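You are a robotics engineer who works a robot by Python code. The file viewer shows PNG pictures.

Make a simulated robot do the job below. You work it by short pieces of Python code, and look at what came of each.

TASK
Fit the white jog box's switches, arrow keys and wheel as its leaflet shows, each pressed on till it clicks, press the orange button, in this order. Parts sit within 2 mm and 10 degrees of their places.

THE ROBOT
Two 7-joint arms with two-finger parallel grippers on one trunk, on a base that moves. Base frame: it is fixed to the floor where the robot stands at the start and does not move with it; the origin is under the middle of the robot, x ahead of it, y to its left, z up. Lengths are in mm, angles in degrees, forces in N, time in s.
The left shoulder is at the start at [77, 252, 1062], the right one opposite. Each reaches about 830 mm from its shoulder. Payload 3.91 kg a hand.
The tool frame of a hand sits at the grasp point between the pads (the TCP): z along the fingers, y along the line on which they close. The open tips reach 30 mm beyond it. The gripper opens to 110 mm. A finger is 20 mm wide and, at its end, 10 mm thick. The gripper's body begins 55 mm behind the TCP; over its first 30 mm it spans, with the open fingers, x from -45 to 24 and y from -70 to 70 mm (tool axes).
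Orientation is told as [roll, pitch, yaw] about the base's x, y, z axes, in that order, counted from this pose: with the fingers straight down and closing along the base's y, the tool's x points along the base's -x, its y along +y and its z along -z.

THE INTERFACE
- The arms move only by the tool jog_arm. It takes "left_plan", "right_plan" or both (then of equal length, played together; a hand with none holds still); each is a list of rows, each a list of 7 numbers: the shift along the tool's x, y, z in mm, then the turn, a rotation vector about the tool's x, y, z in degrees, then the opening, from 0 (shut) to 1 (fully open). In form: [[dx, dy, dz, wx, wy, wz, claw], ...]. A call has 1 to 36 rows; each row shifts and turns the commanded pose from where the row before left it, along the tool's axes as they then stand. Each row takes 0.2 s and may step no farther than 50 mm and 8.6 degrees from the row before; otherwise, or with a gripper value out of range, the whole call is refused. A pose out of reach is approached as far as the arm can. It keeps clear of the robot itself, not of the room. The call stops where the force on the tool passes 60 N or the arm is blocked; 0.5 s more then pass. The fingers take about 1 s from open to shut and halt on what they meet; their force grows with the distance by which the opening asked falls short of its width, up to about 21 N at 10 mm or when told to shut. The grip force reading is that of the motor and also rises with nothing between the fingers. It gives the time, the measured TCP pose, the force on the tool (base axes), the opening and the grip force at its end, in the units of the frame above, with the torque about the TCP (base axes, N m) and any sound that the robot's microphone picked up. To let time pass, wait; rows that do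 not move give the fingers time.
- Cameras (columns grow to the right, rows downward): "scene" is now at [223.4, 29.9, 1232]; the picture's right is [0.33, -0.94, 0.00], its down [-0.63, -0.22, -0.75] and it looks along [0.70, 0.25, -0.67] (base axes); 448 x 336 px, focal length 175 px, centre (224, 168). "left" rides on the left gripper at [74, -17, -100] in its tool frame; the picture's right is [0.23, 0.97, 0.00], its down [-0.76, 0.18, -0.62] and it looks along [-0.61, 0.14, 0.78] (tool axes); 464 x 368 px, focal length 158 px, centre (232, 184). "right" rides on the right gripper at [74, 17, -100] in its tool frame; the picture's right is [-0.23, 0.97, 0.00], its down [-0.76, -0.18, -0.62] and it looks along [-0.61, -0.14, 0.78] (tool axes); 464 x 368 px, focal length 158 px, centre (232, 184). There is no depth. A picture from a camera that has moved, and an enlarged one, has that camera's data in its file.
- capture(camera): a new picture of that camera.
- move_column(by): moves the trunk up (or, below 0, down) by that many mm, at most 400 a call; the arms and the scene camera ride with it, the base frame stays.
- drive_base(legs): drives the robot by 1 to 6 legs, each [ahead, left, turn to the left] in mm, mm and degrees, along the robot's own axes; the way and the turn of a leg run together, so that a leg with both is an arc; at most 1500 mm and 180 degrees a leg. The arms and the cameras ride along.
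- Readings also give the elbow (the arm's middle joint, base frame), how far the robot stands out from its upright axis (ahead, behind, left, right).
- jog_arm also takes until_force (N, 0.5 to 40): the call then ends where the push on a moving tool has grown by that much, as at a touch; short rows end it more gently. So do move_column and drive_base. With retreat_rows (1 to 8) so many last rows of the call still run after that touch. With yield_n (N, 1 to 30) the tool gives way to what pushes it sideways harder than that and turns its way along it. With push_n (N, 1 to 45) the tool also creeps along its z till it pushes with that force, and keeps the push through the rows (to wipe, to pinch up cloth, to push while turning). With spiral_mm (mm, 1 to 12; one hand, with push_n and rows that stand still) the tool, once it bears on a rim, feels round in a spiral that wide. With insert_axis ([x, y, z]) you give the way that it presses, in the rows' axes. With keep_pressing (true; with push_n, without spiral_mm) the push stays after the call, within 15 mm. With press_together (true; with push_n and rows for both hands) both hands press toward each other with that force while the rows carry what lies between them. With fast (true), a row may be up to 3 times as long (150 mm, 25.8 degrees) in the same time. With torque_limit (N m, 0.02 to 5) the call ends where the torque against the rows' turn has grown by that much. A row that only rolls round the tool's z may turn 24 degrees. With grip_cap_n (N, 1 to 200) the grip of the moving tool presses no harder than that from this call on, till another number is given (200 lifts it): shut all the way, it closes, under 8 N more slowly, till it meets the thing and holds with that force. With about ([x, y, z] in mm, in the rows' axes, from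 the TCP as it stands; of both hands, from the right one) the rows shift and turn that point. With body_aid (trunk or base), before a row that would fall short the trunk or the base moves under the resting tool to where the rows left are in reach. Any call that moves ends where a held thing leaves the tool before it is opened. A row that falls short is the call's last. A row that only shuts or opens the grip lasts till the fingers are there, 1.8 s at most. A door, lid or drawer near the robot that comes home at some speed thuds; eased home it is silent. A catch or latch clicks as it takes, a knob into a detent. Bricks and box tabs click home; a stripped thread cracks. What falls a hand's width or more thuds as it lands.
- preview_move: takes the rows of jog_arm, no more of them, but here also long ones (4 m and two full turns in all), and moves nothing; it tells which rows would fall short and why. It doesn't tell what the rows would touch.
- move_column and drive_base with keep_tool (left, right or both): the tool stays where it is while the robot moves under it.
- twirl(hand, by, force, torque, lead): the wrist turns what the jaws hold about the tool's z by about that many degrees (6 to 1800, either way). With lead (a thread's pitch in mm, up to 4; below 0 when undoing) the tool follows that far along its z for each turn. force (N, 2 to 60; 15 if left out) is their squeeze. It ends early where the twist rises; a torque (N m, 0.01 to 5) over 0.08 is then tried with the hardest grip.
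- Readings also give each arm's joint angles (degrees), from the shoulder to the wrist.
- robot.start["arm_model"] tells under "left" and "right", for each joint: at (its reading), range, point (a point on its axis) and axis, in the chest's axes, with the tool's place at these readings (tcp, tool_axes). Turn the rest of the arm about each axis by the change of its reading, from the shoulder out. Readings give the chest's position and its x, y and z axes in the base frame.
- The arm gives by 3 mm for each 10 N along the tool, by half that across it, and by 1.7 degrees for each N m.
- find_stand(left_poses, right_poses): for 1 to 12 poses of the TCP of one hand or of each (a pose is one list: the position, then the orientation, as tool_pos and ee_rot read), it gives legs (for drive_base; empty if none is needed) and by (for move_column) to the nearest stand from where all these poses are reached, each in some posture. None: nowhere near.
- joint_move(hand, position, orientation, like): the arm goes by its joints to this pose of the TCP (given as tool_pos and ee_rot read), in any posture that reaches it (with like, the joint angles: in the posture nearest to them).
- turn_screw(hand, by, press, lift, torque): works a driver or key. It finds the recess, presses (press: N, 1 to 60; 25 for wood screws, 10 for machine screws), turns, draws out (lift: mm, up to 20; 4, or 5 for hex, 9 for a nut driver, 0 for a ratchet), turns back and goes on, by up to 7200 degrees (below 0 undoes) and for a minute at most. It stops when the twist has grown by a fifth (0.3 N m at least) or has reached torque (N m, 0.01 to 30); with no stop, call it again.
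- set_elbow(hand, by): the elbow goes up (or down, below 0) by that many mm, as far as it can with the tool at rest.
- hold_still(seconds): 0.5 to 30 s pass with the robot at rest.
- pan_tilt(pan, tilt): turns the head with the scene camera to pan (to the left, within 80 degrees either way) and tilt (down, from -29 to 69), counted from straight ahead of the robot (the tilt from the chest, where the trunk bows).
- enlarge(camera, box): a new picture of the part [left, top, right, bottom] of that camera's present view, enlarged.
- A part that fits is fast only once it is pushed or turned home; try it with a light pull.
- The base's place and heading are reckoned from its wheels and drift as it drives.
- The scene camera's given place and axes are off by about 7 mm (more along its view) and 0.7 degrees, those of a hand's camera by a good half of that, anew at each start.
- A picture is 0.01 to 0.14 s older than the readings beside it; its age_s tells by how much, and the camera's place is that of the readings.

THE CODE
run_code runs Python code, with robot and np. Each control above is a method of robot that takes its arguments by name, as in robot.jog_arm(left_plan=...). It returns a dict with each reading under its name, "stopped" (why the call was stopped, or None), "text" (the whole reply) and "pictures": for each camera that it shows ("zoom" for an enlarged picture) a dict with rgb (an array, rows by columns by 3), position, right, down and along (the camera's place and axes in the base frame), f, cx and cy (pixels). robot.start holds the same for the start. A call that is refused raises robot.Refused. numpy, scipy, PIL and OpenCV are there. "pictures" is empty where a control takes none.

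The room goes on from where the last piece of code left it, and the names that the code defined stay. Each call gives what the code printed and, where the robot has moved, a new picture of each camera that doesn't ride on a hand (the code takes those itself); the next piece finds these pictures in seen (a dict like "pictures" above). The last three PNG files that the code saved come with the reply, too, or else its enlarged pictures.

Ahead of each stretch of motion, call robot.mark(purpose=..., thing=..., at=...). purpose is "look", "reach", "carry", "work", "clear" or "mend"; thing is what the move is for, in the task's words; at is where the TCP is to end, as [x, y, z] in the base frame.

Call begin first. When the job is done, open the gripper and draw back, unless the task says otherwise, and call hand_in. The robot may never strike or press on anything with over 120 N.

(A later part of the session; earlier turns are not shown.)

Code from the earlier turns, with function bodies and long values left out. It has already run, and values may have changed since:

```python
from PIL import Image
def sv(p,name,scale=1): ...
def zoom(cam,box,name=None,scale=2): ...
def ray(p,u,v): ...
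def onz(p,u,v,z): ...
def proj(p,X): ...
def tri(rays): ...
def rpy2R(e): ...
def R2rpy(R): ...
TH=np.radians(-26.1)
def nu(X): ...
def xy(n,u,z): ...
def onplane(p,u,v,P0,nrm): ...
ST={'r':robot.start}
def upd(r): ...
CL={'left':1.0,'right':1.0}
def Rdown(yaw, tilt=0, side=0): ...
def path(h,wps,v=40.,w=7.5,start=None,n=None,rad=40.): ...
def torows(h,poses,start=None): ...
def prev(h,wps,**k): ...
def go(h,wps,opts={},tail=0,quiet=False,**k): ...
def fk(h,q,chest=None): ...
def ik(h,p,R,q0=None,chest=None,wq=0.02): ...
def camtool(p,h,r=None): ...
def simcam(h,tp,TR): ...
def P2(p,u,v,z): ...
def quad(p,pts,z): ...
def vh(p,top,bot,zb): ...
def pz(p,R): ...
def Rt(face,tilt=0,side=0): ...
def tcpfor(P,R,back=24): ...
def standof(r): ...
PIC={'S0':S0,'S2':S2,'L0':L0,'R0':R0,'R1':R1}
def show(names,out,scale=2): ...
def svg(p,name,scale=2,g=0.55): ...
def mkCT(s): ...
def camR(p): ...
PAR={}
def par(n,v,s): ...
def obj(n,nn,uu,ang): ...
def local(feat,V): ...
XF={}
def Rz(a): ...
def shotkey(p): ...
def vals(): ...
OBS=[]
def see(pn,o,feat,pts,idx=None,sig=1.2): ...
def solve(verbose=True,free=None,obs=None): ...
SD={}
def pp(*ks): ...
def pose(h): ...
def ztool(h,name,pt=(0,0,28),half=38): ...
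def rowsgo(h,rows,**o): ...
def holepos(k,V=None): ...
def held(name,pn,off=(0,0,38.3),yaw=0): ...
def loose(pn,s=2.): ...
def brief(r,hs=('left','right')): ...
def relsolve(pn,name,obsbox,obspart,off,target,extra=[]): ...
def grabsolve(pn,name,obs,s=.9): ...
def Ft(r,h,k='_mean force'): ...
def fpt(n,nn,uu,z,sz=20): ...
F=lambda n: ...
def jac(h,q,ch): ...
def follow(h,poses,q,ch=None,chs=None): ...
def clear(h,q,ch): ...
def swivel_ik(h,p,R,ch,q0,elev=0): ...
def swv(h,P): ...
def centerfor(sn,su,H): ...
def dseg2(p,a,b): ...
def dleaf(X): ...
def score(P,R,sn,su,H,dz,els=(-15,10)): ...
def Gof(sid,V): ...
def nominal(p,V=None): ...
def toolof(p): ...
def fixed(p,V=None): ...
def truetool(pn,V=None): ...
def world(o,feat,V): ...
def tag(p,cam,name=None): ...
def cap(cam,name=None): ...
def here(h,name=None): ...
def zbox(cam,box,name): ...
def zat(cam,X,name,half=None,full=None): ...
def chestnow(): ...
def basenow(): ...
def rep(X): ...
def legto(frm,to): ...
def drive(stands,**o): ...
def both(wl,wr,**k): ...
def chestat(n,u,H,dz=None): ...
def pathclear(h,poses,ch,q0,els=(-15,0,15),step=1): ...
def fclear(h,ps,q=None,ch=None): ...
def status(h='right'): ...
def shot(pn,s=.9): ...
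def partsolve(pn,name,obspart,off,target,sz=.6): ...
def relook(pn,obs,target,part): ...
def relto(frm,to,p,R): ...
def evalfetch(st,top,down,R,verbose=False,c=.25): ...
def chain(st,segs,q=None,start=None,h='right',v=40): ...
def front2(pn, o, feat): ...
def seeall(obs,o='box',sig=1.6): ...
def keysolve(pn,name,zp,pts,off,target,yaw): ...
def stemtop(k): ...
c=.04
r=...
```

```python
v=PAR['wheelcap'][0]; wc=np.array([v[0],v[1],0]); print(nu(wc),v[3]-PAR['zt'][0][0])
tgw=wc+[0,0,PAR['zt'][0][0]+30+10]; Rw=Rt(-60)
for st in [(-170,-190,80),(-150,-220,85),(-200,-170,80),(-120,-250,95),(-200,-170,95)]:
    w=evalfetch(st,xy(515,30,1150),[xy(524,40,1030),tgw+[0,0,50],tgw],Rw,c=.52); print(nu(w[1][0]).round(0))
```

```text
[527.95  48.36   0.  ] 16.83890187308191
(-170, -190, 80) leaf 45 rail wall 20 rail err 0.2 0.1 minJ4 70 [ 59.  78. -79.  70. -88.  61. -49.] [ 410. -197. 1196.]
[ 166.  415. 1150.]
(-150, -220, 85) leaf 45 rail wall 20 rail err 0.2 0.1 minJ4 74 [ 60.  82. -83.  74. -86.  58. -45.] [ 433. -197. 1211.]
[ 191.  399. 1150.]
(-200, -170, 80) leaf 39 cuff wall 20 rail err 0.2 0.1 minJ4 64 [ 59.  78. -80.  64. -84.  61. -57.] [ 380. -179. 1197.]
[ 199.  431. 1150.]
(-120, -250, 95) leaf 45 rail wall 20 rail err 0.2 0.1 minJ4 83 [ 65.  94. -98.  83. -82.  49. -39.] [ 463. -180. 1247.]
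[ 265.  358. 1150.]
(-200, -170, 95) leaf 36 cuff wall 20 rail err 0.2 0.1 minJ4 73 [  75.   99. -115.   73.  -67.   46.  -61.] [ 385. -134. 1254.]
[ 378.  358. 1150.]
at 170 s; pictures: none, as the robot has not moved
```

```python
import inspect
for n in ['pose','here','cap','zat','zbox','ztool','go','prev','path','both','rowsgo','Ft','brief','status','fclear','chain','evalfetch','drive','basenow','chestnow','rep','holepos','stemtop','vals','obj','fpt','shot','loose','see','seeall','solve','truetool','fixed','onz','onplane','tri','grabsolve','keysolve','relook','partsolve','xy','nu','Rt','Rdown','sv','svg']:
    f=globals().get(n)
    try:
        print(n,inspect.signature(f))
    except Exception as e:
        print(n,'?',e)
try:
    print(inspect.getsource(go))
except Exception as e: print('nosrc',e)
print([k for k in PAR if not k.startswith('sh')][:200])
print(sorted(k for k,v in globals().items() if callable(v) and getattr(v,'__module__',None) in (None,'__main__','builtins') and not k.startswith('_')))
status('right');status('left')
```

```text
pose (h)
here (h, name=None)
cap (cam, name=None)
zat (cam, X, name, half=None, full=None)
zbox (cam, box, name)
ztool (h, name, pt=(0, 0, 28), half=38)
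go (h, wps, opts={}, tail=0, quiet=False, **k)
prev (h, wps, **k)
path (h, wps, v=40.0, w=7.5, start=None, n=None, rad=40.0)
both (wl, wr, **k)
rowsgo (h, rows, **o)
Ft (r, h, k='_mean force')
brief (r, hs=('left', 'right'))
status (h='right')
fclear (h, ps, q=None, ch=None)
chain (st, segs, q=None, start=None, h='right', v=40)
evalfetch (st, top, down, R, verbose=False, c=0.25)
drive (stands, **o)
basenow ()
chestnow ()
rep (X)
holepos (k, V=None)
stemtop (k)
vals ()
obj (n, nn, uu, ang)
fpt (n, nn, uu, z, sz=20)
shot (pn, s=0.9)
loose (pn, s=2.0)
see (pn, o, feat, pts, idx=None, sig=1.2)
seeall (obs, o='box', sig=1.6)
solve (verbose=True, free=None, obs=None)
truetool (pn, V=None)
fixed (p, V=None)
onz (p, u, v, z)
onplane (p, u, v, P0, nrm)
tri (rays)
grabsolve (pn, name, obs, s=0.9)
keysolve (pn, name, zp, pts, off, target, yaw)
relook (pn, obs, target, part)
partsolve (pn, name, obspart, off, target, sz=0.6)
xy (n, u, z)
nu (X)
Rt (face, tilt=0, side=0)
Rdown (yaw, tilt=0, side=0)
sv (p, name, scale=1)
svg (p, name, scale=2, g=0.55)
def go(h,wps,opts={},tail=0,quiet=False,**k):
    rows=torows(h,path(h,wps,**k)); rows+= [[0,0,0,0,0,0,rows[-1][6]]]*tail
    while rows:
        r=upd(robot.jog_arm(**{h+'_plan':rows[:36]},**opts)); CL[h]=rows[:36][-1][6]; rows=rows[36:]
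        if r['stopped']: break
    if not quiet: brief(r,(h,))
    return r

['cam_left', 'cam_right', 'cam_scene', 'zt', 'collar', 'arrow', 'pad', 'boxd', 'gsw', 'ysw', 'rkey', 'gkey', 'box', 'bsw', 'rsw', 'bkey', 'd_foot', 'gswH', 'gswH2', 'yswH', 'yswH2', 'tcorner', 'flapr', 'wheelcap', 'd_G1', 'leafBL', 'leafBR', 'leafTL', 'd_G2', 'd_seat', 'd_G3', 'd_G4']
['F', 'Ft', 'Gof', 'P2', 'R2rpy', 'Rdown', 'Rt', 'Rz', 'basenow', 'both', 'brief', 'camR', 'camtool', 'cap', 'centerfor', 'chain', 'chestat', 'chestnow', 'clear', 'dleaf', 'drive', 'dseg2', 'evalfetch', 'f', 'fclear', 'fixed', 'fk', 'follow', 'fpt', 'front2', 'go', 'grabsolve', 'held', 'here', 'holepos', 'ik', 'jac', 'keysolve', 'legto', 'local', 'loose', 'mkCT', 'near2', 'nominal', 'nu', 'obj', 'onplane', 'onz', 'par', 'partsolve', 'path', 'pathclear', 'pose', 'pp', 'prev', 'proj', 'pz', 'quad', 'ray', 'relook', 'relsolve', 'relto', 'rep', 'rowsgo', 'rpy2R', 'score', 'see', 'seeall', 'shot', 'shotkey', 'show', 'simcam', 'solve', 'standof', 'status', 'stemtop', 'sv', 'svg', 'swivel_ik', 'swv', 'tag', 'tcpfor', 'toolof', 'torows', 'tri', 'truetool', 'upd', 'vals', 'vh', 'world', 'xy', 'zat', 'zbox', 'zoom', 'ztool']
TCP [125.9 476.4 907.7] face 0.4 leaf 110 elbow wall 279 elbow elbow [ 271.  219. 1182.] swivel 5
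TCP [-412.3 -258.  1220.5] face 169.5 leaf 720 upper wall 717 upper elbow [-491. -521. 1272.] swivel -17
at 170 s; pictures: none, as the robot has not moved
```

```python
V=vals()
for k in ['zt','collar','arrow','boxd','rkey','gkey','box','wheelcap','leafBL','leafBR','leafTL','tcorner','flapr']: print(k,np.round(V[k],2))
```

```text
zt [819.89]
collar [ 5.53 21.52]
arrow [ 8.36  0.14  6.92 -7.97  2.73 11.95]
boxd [41.89 10.04 38.75]
rkey [ 333.36  323.67 -134.92]
gkey [294.03 241.07 115.65]
box [547.94 597.84 -25.71]
wheelcap [699.99  -0.13   0.   836.73]
leafBL [650.71 487.04   0.   821.67]
leafBR [459.2  111.97   0.   821.54]
leafTL [ 782.81  418.2     0.   1084.28]
tcorner [747.46 -68.57   0.   819.38]
flapr [628.75  25.55   0.   821.42]
at 170 s; pictures: none, as the robot has not moved
```

```python
print(list(PIC))
import os; print(sorted(os.listdir('.'),key=lambda f:os.path.getmtime(f))[:400])
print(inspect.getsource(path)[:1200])
p=cap('right','R45'); svg(p,'a.png',2,.7)
print(basenow(), nu(pose('right')[0]), CL)
```

```text
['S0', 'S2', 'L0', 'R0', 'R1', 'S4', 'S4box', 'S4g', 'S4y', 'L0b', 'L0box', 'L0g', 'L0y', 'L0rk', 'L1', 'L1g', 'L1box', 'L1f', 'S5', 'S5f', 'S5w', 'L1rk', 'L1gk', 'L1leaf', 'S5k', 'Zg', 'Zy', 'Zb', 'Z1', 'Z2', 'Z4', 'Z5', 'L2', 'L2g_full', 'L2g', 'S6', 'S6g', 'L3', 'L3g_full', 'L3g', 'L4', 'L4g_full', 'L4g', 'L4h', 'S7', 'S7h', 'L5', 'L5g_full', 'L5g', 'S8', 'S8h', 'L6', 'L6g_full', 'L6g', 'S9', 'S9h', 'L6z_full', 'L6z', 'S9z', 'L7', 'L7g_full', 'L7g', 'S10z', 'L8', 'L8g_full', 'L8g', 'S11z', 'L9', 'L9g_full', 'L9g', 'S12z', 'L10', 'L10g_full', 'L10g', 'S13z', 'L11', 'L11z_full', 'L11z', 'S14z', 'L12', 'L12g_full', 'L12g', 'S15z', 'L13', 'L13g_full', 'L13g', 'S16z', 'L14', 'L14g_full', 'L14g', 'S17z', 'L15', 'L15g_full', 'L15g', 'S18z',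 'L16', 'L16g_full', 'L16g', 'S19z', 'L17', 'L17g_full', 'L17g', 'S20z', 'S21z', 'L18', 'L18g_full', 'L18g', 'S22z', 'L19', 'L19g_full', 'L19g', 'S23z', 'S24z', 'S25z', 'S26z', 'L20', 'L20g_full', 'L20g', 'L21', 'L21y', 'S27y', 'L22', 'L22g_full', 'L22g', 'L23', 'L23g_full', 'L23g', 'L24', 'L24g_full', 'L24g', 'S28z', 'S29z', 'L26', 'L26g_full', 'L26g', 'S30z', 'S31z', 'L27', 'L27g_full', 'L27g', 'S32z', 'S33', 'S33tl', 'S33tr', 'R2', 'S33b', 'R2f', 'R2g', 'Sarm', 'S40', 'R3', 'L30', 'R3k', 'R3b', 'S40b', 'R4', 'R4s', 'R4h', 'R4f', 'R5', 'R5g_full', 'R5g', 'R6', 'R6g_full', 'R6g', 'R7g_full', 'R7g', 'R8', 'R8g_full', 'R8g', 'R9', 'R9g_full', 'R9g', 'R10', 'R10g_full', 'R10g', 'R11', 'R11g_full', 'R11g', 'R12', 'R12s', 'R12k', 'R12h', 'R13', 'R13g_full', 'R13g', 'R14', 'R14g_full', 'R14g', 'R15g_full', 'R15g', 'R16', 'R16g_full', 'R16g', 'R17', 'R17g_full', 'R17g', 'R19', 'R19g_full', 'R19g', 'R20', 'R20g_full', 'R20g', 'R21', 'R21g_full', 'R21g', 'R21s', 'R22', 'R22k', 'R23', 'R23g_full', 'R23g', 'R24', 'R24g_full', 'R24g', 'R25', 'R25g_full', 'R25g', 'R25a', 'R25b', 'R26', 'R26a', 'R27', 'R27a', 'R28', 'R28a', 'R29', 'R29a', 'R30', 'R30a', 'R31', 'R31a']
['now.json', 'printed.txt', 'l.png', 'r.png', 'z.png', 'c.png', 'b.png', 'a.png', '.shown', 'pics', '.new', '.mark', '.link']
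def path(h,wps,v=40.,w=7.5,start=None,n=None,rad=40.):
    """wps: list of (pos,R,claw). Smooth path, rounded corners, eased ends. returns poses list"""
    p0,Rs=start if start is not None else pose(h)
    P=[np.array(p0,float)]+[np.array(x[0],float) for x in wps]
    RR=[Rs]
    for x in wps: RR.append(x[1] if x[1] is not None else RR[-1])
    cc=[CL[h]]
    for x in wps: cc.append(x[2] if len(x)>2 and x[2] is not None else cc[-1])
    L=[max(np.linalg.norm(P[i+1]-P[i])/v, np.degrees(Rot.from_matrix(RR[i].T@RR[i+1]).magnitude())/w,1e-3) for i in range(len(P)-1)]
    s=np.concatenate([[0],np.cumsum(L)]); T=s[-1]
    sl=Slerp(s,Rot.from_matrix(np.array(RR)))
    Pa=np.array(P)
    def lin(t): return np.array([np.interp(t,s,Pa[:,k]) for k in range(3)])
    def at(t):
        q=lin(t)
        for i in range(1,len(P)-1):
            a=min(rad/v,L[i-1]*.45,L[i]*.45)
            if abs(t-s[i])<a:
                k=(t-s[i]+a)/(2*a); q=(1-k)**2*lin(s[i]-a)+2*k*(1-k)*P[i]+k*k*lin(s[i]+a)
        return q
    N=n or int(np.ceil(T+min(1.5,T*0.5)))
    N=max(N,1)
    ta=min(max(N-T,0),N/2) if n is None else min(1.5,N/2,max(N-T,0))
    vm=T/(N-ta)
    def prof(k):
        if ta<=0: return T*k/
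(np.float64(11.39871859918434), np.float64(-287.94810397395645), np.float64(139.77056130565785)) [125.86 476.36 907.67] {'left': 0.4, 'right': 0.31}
at 170 s; pictures: a.png
```

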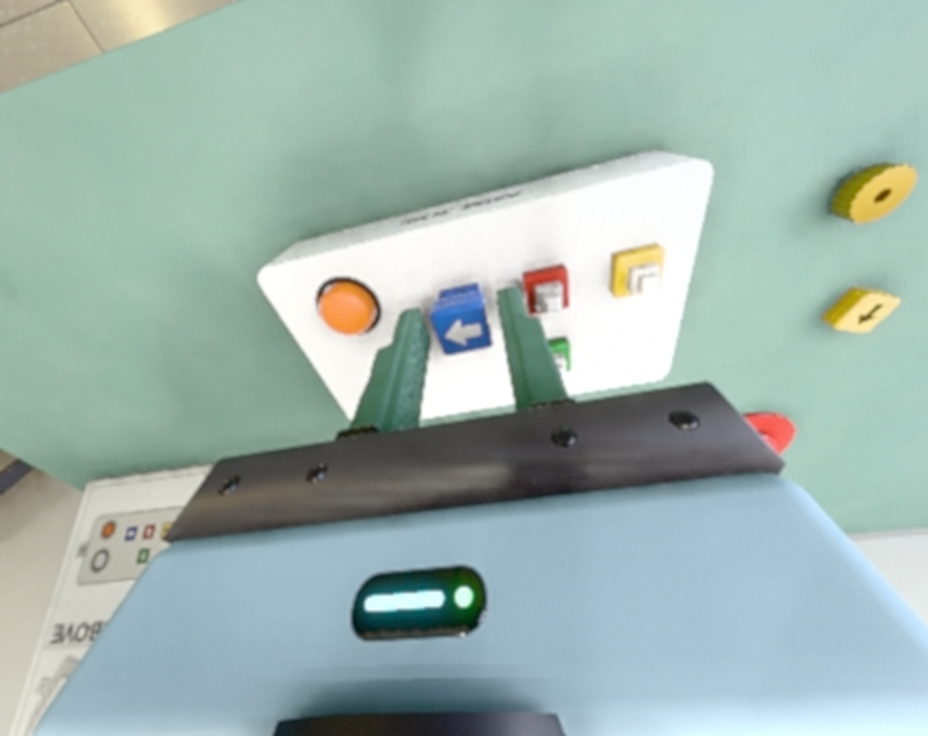

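```python
ims=[PIC[k]['rgb'] for k in ['Z1','Z2','Z4','Z5']]
print([i.shape for i in ims])
h=max(i.shape[0] for i in ims); w=max(i.shape[1] for i in ims)
M=np.zeros((2*h,2*w,3),np.uint8)
for j,i in enumerate(ims): M[(j//2)*h:(j//2)*h+i.shape[0],(j%2)*w:(j%2)*w+i.shape[1]]=i
Image.fromarray(M).resize((w*3,h*3),Image.LANCZOS).save('a.png')
sv(PIC['L1leaf'],'b.png',2); sv(PIC['S0'],'c.png',2)
```

```text
[(368, 464, 3), (368, 464, 3), (368, 464, 3), (368, 464, 3)]
at 170 s; pictures: a.png, b.png, c.png
```

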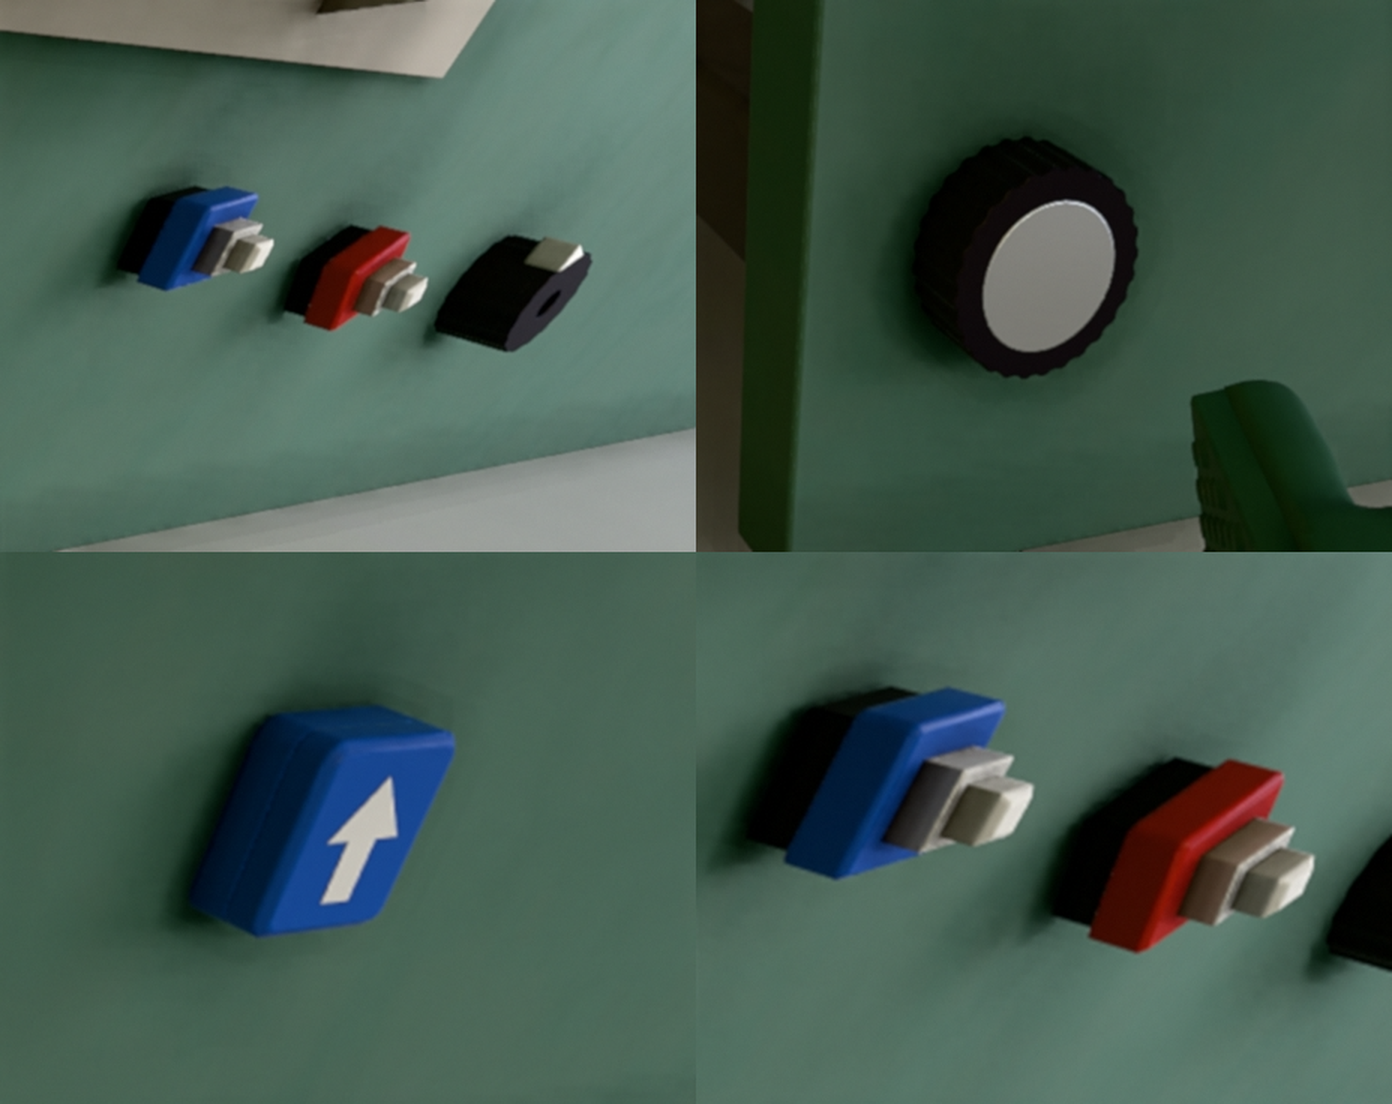

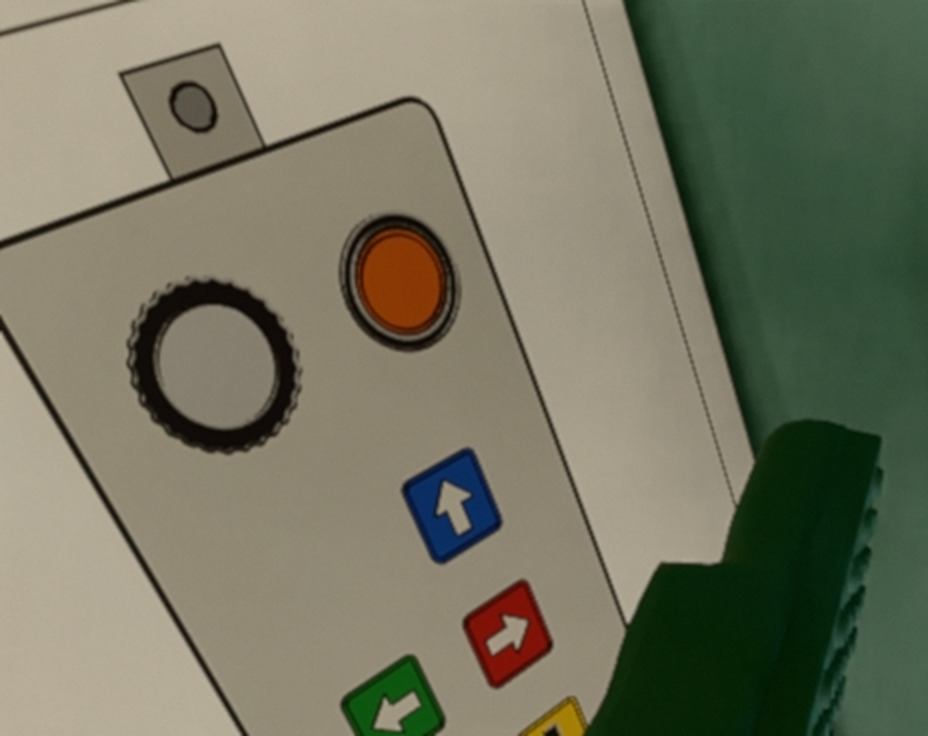

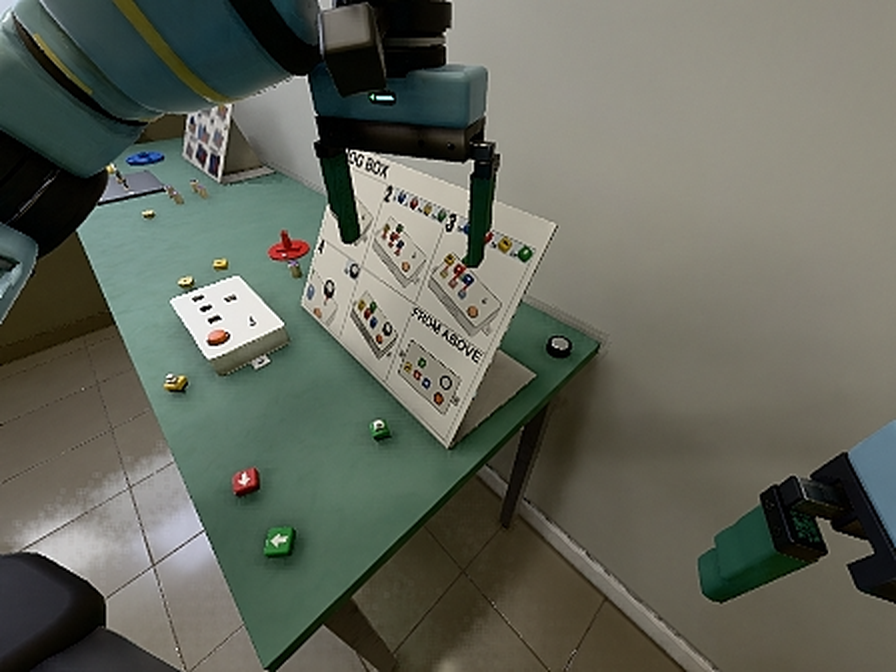

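```python
v=PAR['wheelcap'][0]; tgw=np.array([v[0],v[1],PAR['zt'][0][0]+34]); print(nu(tgw),SD.get('wheelcap'))
st=(-170,-190,80)
w=evalfetch(st,xy(515,30,1150),[xy(524,40,1030),tgw+[0,0,50],tgw],Rt(-60),c=.52)
for a in w: print(nu(a[0]).round(0),round(R2rpy(a[1])[2]-np.degrees(TH)))
tp,R=pose('right')
W=[(tp+[0,0,60],R,.31)]+w
fclear('right',path('right',W,v=40))
prev('right',W,v=40)
print(ST['r']['stands out'])
cur=basenow(); L=legto(cur,st); print(L)
for f_ in np.linspace(0,1,6):
    th=np.radians(L[2]*f_); a=np.array(L[:2])*f_
    Vm=np.eye(2) if abs(th)<1e-4 else np.array([[np.sin(th),-(1-np.cos(th))],[1-np.cos(th),np.sin(th)]])/th
    d=Vm@a; h=np.radians(cur[2]); P=np.array(cur[:2])+np.array([[np.cos(h),-np.sin(h)],[np.sin(h),np.cos(h)]])@d
    s=(P[0],P[1],cur[2]+L[2]*f_)
    print(np.round(s),round(np.hypot(P[0]-56,P[1]-40)),round(np.hypot(*P)))
```

```text
[527.95  48.36 853.89] [1.75 0.92 0.01 1.81]
(-170, -190, 80) leaf 45 rail wall 20 rail err 0.2 0.1 minJ4 69 [ 58.  77. -79.  69. -88.  61. -50.] [ 409. -194. 1193.]
[ 142.  452. 1080.] 0
[ 166.  415. 1150.] 0
leaf [109, 110, 111, 112, 115, 117, 119, 120] elbow 
wall [273, 264, 250, 237, 226, 211, 198, 194] elbow 
end [ 82.  89. -58.  85. -92. 105. -45.] [ 356.  184. 1260.] err 0.2 swivel -12
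8 rows: every row is in reach
[500.0, 280.0, 576.0, 716.0]
[161.01076505787765, 143.69465159987243, -59.77056130565784]
[  11. -288.  140.] 331 288
[ -32. -285.  128.] 336 286
[ -73. -272.  116.] 338 282
[-111. -252.  104.] 336 275
[-144. -224.   92.] 331 266
[-170. -190.   80.] 322 255
at 170 s; pictures: scene
```

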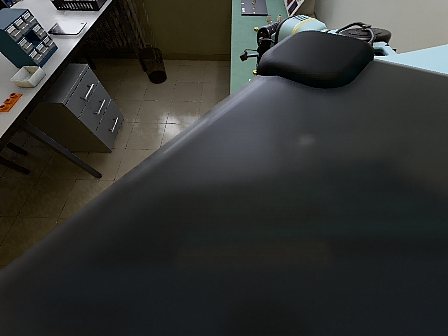

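```python
q=np.array([82,89,-58,85,-92,105,-45.])
q=fclear('right',path('right',W,v=40))
def arc(cur,st,n=8):
    L=legto(cur,st); out=[]
    for f_ in np.linspace(0,1,n):
        th=np.radians(L[2]*f_); a=np.array(L[:2])*f_
        Vm=np.eye(2) if abs(th)<1e-4 else np.array([[np.sin(th),-(1-np.cos(th))],[1-np.cos(th),np.sin(th)]])/th
        d=Vm@a; h=np.radians(cur[2]); P=np.array(cur[:2])+np.array([[np.cos(h),-np.sin(h)],[np.sin(h),np.cos(h)]])@d
        out.append((P[0],P[1],cur[2]+L[2]*f_))
    return out
for s in arc(basenow(),st,12):
    ch=chestat(*s); L,Wl,E=clear('right',q,ch); Ll,_,El=clear('left',ST['r']['left_joint angles'],ch)
    print(np.round(s),'tcp',nu(fk('right',q,ch)[0]).round(0),'leaf',round(L[0]),L[1],'wall',round(Wl[0]),Wl[1],'| left tcp',nu(fk('left',ST['r']['left_joint angles'],ch)[0]).round(0),El.round(0))
```

```text
leaf [109, 110, 111, 112, 115, 117, 119, 120] elbow 
wall [273, 264, 250, 237, 226, 211, 198, 194] elbow 
end [ 82.  89. -58.  85. -92. 105. -45.] [ 356.  184. 1260.] err 0.2 swivel -12
[  11. -288.  140.] tcp [ 163.  419. 1152.] leaf 123 elbow wall 197 elbow | left tcp [-413. -254. 1223.] [-491. -518. 1275.]
[  -8. -288.  134.] tcp [ 210.  402. 1152.] leaf 116 elbow wall 173 elbow | left tcp [-427. -213. 1223.] [-530. -469. 1275.]
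[ -28. -285.  129.] tcp [ 255.  381. 1152.] leaf 113 elbow wall 152 elbow | left tcp [-438. -172. 1223.] [-565. -417. 1275.]
[ -47. -281.  123.] tcp [ 297.  355. 1152.] leaf 101 tip wall 135 elbow | left tcp [-445. -129. 1223.] [-594. -361. 1275.]
[ -66. -275.  118.] tcp [ 337.  326. 1152.] leaf 66 tip wall 121 elbow | left tcp [-447.  -87. 1223.] [-618. -303. 1275.]
[ -84. -268.  113.] tcp [ 374.  292. 1152.] leaf 34 tip wall 111 elbow | left tcp [-446.  -44. 1223.] [-636. -243. 1275.]
[-101. -258.  107.] tcp [ 408.  256. 1152.] leaf 12 tip wall 106 elbow | left tcp [-440.   -1. 1223.] [-648. -182. 1275.]
[-117. -247.  102.] tcp [ 438.  216. 1152.] leaf 17 tip wall 96 cuff | left tcp [-430.   41. 1223.] [-655. -119. 1275.]
[-132. -235.   96.] tcp [ 464.  174. 1152.] leaf 38 tip wall 80 cuff | left tcp [-417.   82. 1223.] [-656.  -56. 1275.]
[-146. -221.   91.] tcp [ 486.  129. 1152.] leaf 58 tip wall 65 rail | left tcp [-400.  121. 1223.] [-650.    6. 1275.]
[-159. -206.   85.] tcp [ 504.   83. 1152.] leaf 76 tip wall 45 rail | left tcp [-379.  158. 1223.] [-639.   68. 1275.]
[-170. -190.   80.] tcp [ 517.   35. 1152.] leaf 90 tip wall 31 rail | left tcp [-354.  194. 1223.] [-622.  128. 1275.]
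at 170 s; pictures: none, as the robot has not moved
```

```python
tp,R=pose('right')
W=[(tp+[0,0,55],R,.31),(w[0][0],w[0][1],.52),(w[1][0]+[0,0,10],w[1][1],.52)]
robot.mark(purpose='clear',thing='blue arrow key',at=rep(W[-1][0]))
r=go('right',W,v=36)
status('right')
p=cap('right','R46'); svg(p,'a.png',2,.7)
z=zat('right',holepos('b')+[0,0,10],'R46b',half=38,full=p); svg(z,'b.png',2,.8)
```

```text
t 172.4 stopped: None
right [539.4, 486.6, 1159.7] [-0.2, -0.1, -26.2] F [0.1, -0.2, -0.9] mean None T [-0.02, -0.01, 0.01] w 57.5 0.1 J [80.6, 88.4, -54.7, 84.3, -92.2, 107.3, -45.0] E [605.3, 201.5, 1260.8]
TCP [ 168.6  414.  1160.1] face -0.1 leaf 120 elbow wall 197 elbow elbow [ 353.  187. 1259.] swivel -14
at 172 s; pictures: scene, a.png, b.png
```

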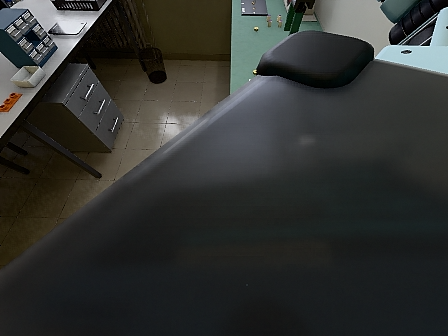

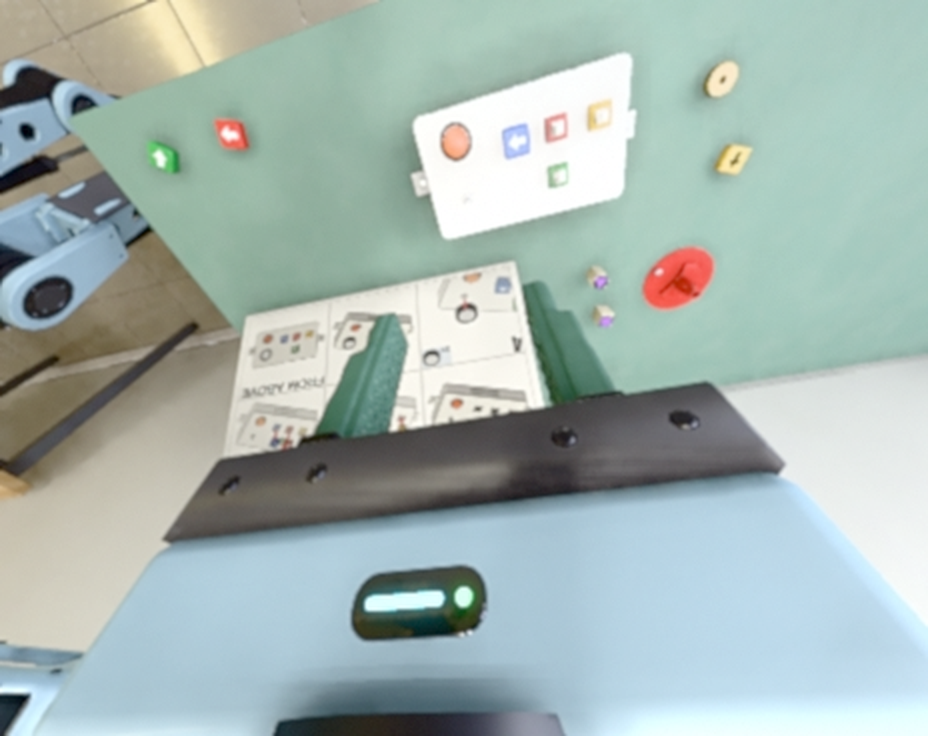

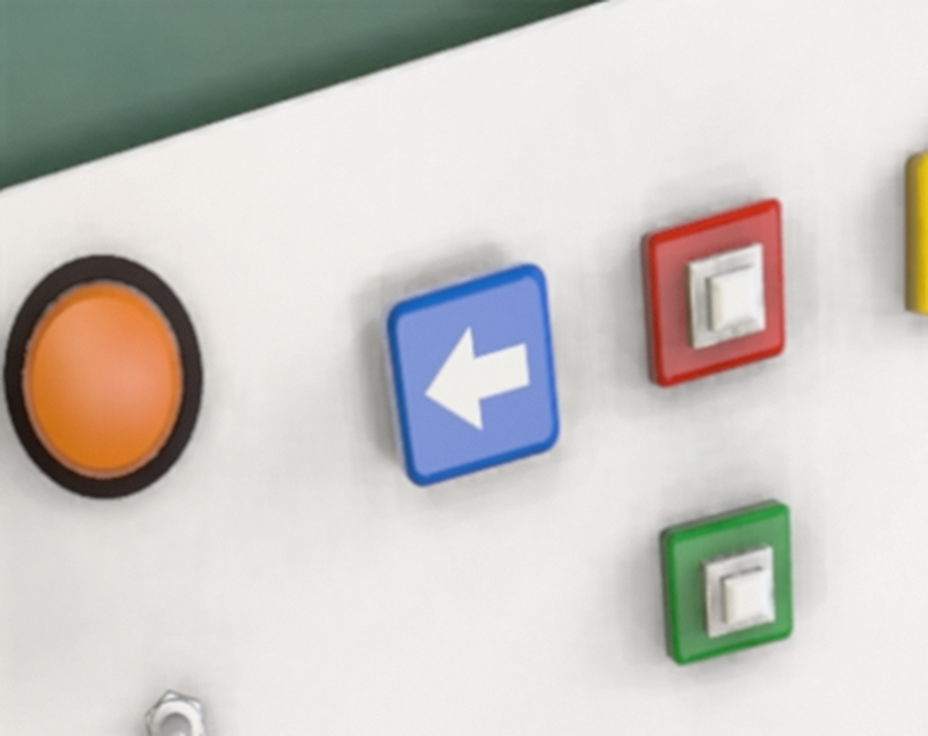

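```python
z1=zbox('right',[330,48,407,109],'R46y')
z2=zbox('right',[195,55,272,116],'R46s')
z3=zbox('right',[112,140,189,201],'R46l1')
z4=zbox('right',[198,128,275,189],'R46l2')
sv(z1,'a.png',2); sv(z2,'b.png',2)
M=np.concatenate([np.rot90(z3['rgb'],2),np.rot90(z4['rgb'],2)],1); Image.fromarray(M).resize((464*3,368*3//2),Image.LANCZOS).save('c.png')
```

```text
at 172 s; pictures: a.png, b.png, c.png
```

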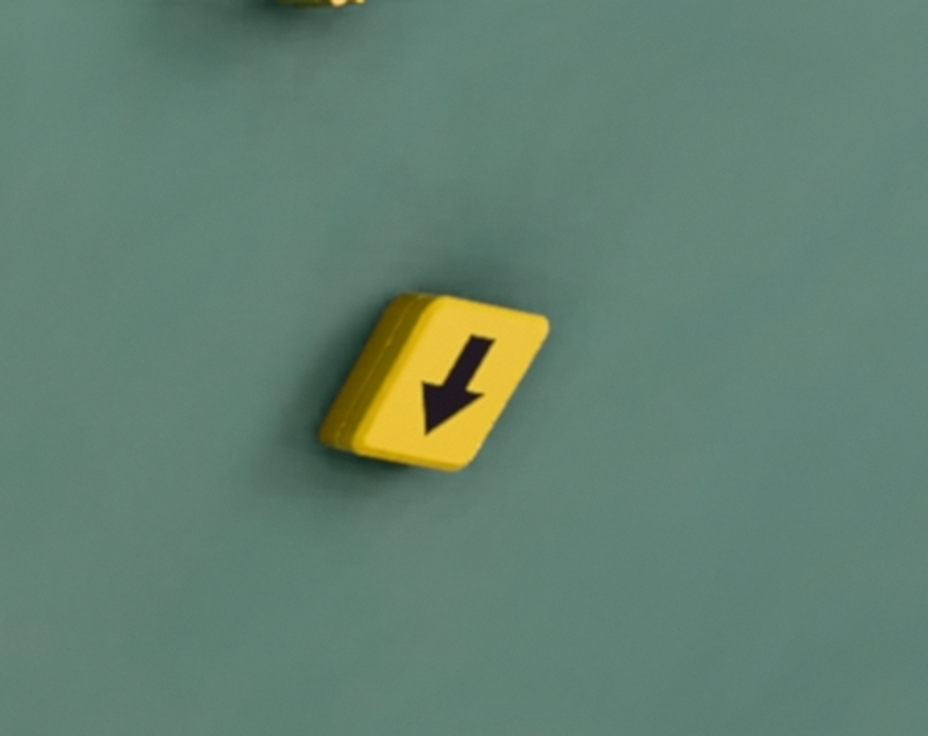

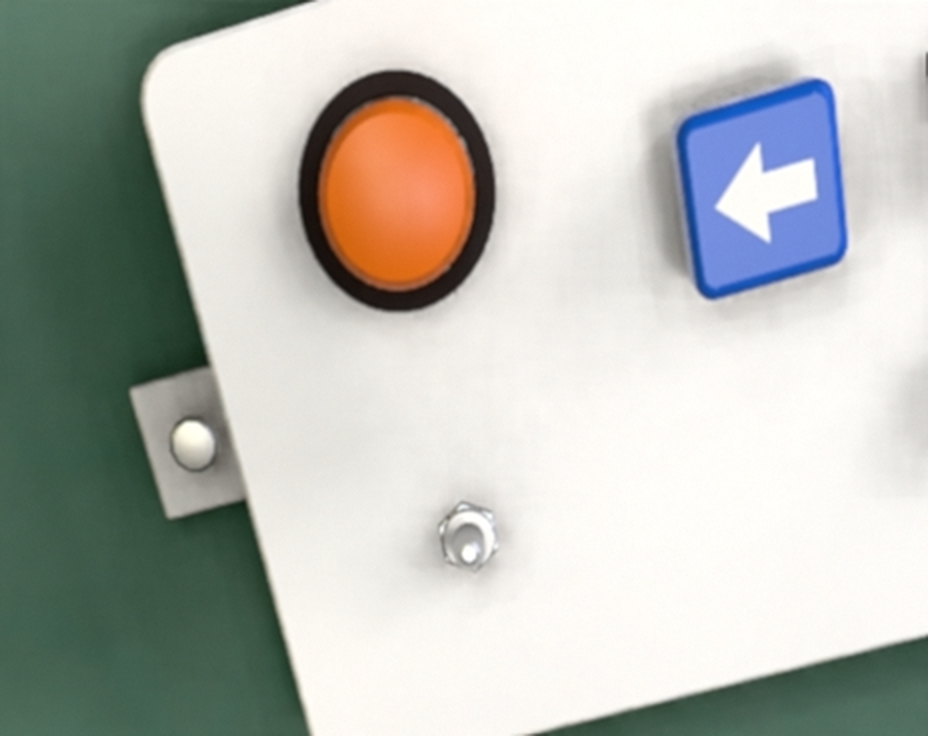

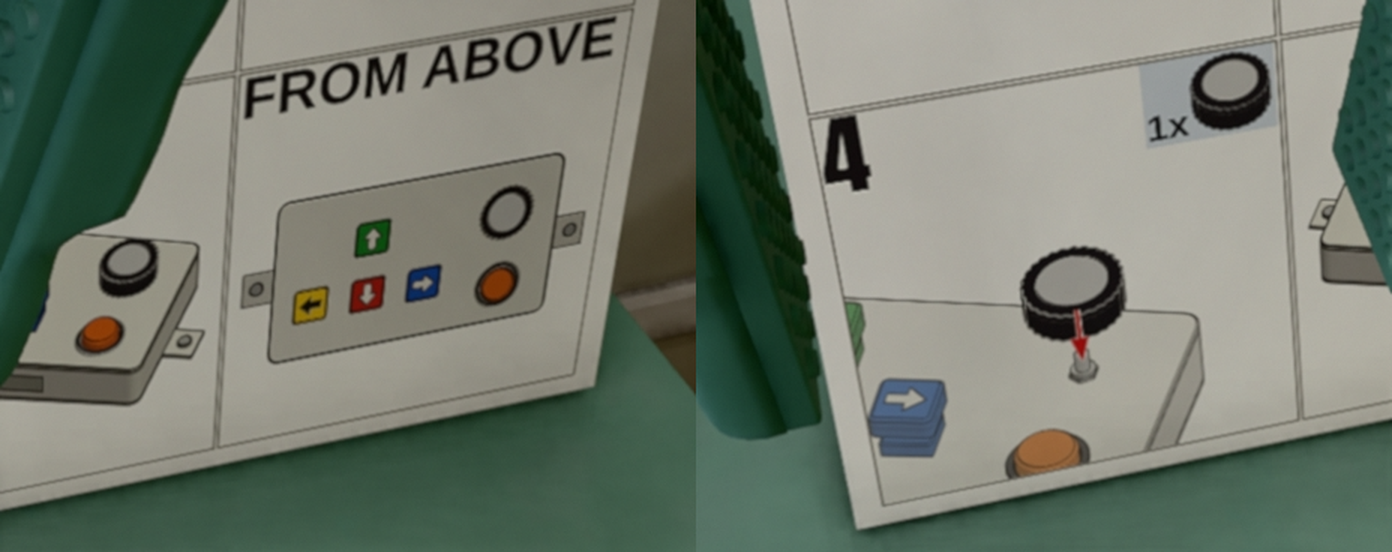

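```python
print(XF.keys())
obj('ykey',209,725,-20)
loose('R46b',2.)
see('R46b','box','colr',[(687,261),(763,243),(767,331),(692,349)])
see('R46b','box','colg',[(704,561),(772,546),(775,622),(708,637)])
see('R46y','ykey','arrow',[(427,436),(421,382),(484,394),(471,335),(494,339)])
k=shotkey(PIC['R46b']); print(k,shotkey(PIC['R46y']))
solve(True,free=[k,'ykey'],obs=[o for o in OBS if shotkey(PIC[o[0]])==k])
print(PAR[k][0]); v=PAR['ykey'][0]; print(nu([v[0],v[1],0]),v[2]-np.degrees(TH))
zb=PAR['zt'][0][0]+PAR['boxd'][0][2]
print('shaft tip',nu(onz(fixed(PIC['R46s']),235,275.5,zb+18)),'nut',nu(onz(fixed(PIC['R46s']),234,268.5,zb+2)),'button',nu(onz(fixed(PIC['R46s']),198.5,96,zb+10)))
print('R21s',nu(onz(fixed(PIC['R21s']),245,233.5,zb+18)))
sv(PIC['R21s'],'a.png',2)
for kk in 'yrbg': print(kk,nu(stemtop(kk)))
```

```text
dict_keys(['foot', 'collarb', 'pt', 'coly', 'colr', 'colb', 'colg', 'cby', 'cbr', 'cbb', 'cbg'])
shot_right_481_533_1261 shot_right_481_533_1261
res px: [('R46b', 'colr', 1.7), ('R46b', 'colg', 1.7), ('R46y', 'arrow', 1.5)]
[ 0.28 -0.72  0.56  0.01  0.06 -0.04]
[207.1  722.16   0.  ] -21.431085251262097
shaft tip [170.22 419.05 876.64] nut [170.91 418.65 860.64] button [116.17 418.87 868.64]
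R21s [170.35 420.63 876.64]
y [128.05 560.36 880.18]
r [128.33 518.47 880.18]
b [128.62 476.58 880.18]
g [170.23 518.76 880.18]
at 172 s; pictures: a.png
```

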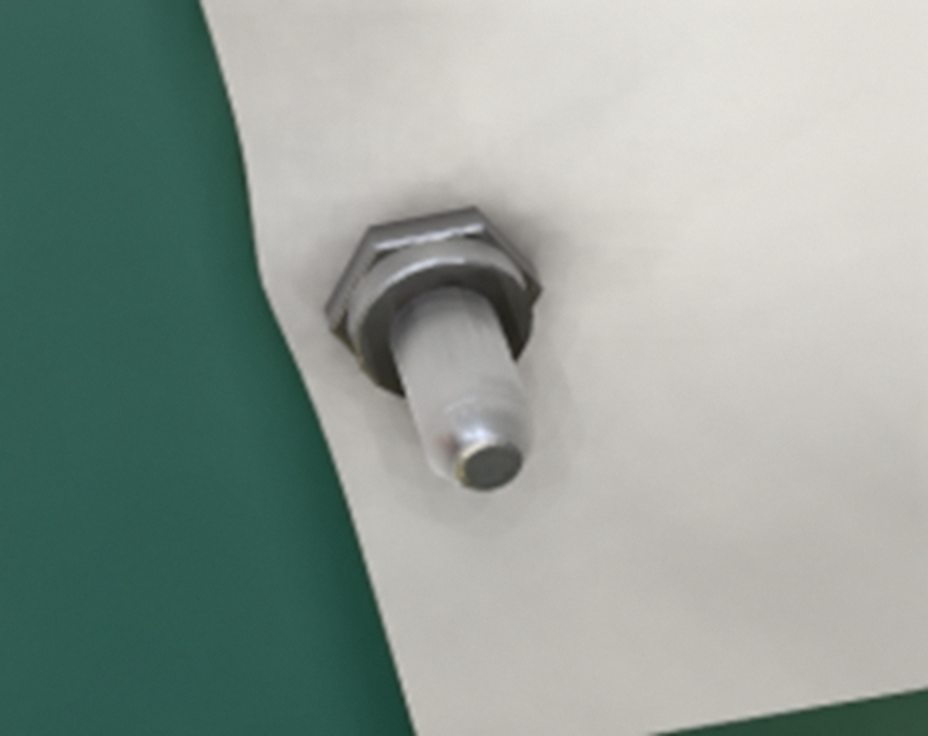

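```python
robot.mark(purpose='reach',thing='wheel',at=rep(tgw))
r=drive([(-170,-190,80)])
status('right')
p=cap('right','R47'); svg(p,'a.png',2,.7)
z=zat('right',tgw-[0,0,17],'R47w',half=38,full=p); svg(z,'b.png',2,.7)
```

```text
legs [[161.0, 144.0, -60.0]] -> [-168.4 -190.9   78.1] None None
TCP [ 525.7    6.1 1158.6] face -61.7 leaf 102 tip wall 24 rail elbow [ 411. -265. 1259.] swivel -14
at 176 s; pictures: scene, a.png, b.png
```

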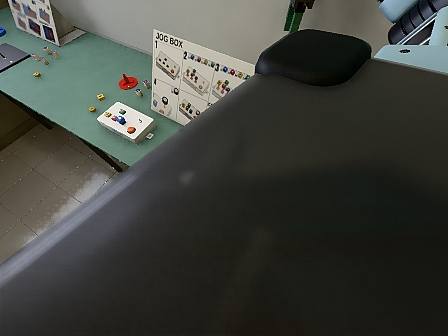

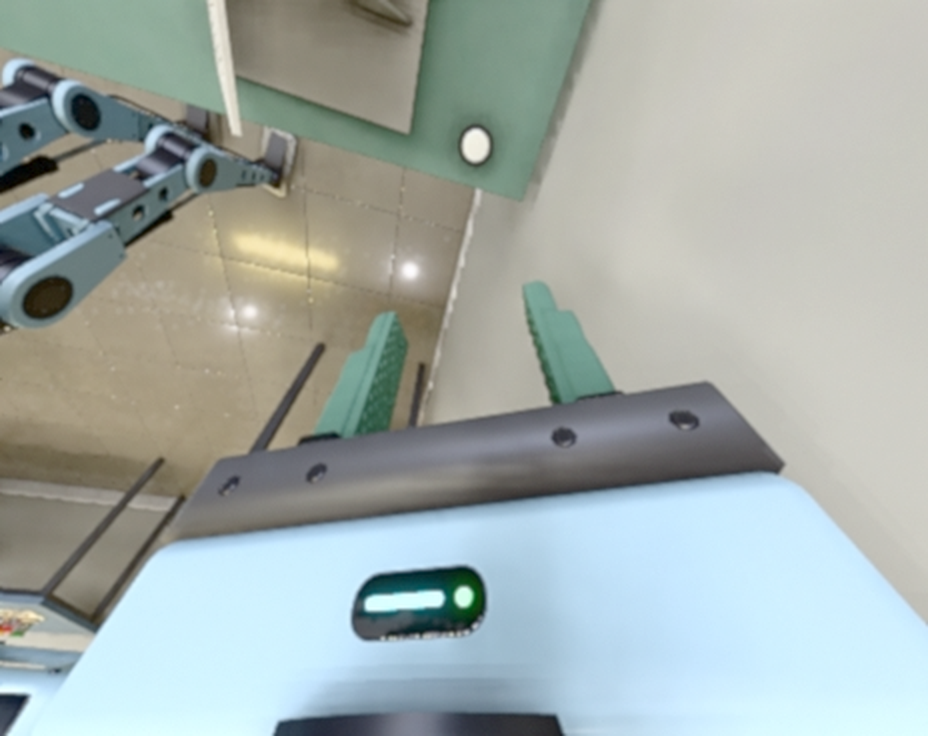

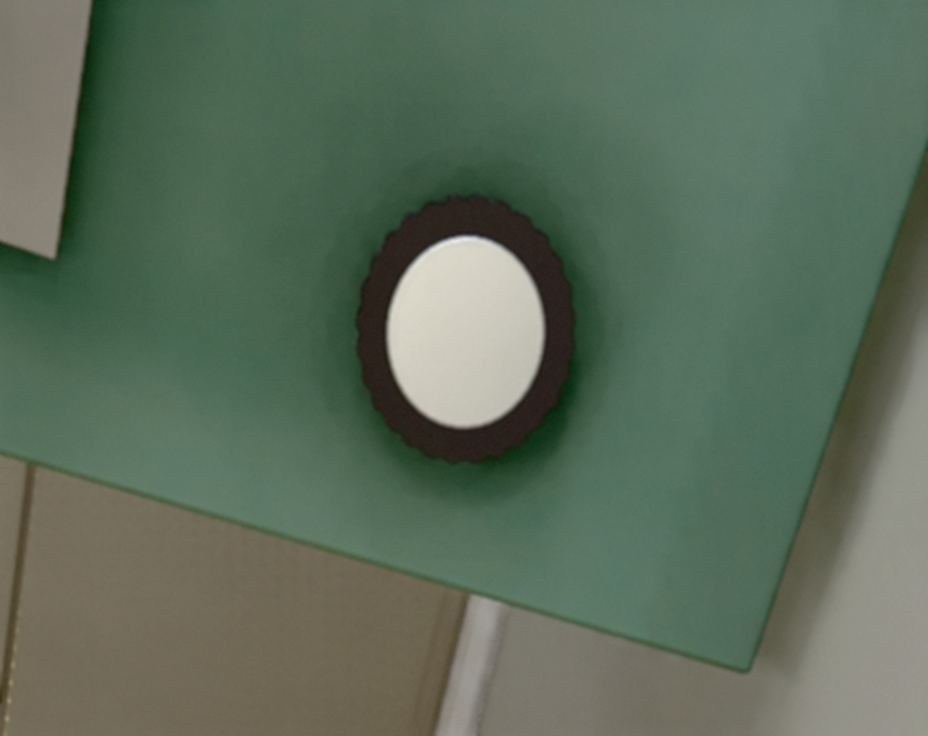

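```python
import cv2
def capfit(pn,z,seed=None,thr=None,V=None):
    p=PIC[pn]; g=p['rgb'].astype(float).min(2)
    thr=thr or 0.5*(np.percentile(g,99)+np.percentile(g,5))
    m=(g>thr).astype(np.uint8); n,lab,stt,cen=cv2.connectedComponentsWithStats(m)
    i=lab[int(seed[1]/2),int(seed[0]/2)]
    G=cv2.resize(g,None,fx=4,fy=4,interpolation=cv2.INTER_CUBIC); M=cv2.dilate(cv2.resize((lab==i).astype(np.uint8),None,fx=4,fy=4,interpolation=cv2.INTER_NEAREST),np.ones((9,9)))*(G>thr)
    c=max(cv2.findContours(M.astype(np.uint8),cv2.RETR_EXTERNAL,cv2.CHAIN_APPROX_NONE)[0],key=len)[:,0,:]; c=(c+.5)/4
    f=fixed(p,V); P=np.array([onz(f,u,v,z) for u,v in c[::3]])[:,:2]
    keep=np.ones(len(P),bool)
    for it in range(6):
        A=np.c_[2*P[keep],np.ones(keep.sum())]; s=np.linalg.lstsq(A,(P[keep]**2).sum(1),rcond=None)[0]; r_=np.sqrt(s[2]+s[0]**2+s[1]**2)
        e=np.linalg.norm(P-s[:2],axis=1)-r_; keep=np.abs(e)<max(.15,2*np.std(e[keep]))
    C=np.array([s[0],s[1],z]); print(pn,'centre',nu(C).round(2),'r',round(r_,2),'rms',round(np.std(e[keep]),3),'kept',keep.mean().round(2),'px',2*proj(f,C))
    return C,r_
C,r_=capfit('R47w',836.7,(465,330))
print('corner',nu(onz(fixed(PIC['R47w']),374,335.5,819.4)),nu(PAR['tcorner'][0][[0,1,3]]),'flap',nu(onz(fixed(PIC['R47w']),28,129,821.4)),nu(PAR['flapr'][0][[0,1,3]]))
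print([ (o[0],o[1]) for o in OBS if o[1] in('wheelcap','tcorner','flapr')])
s=cap('scene','S50'); zs=zat('scene',holepos('b'),'S50b',half=38,full=s); sv(zs,'a.png',2)
zl=zbox('right',[80,10,157,71],'R47l'); sv(zl,'b.png',2)
```

```text
R47w centre [526.84  53.21 836.7 ] r 13.95 rms 0.055 kept 1.0 px [465.44 334.2 ]
corner [599.73  12.77 819.4 ] [600.68   7.79 819.38] flap [452.24  43.78 821.4 ] [452.67  40.09 821.42]
[('S33b', 'tcorner'), ('R2f', 'tcorner'), ('S33b', 'flapr'), ('R2', 'flapr'), ('S33b', 'wheelcap'), ('R2f', 'wheelcap')]
at 176 s; pictures: a.png, b.png
```

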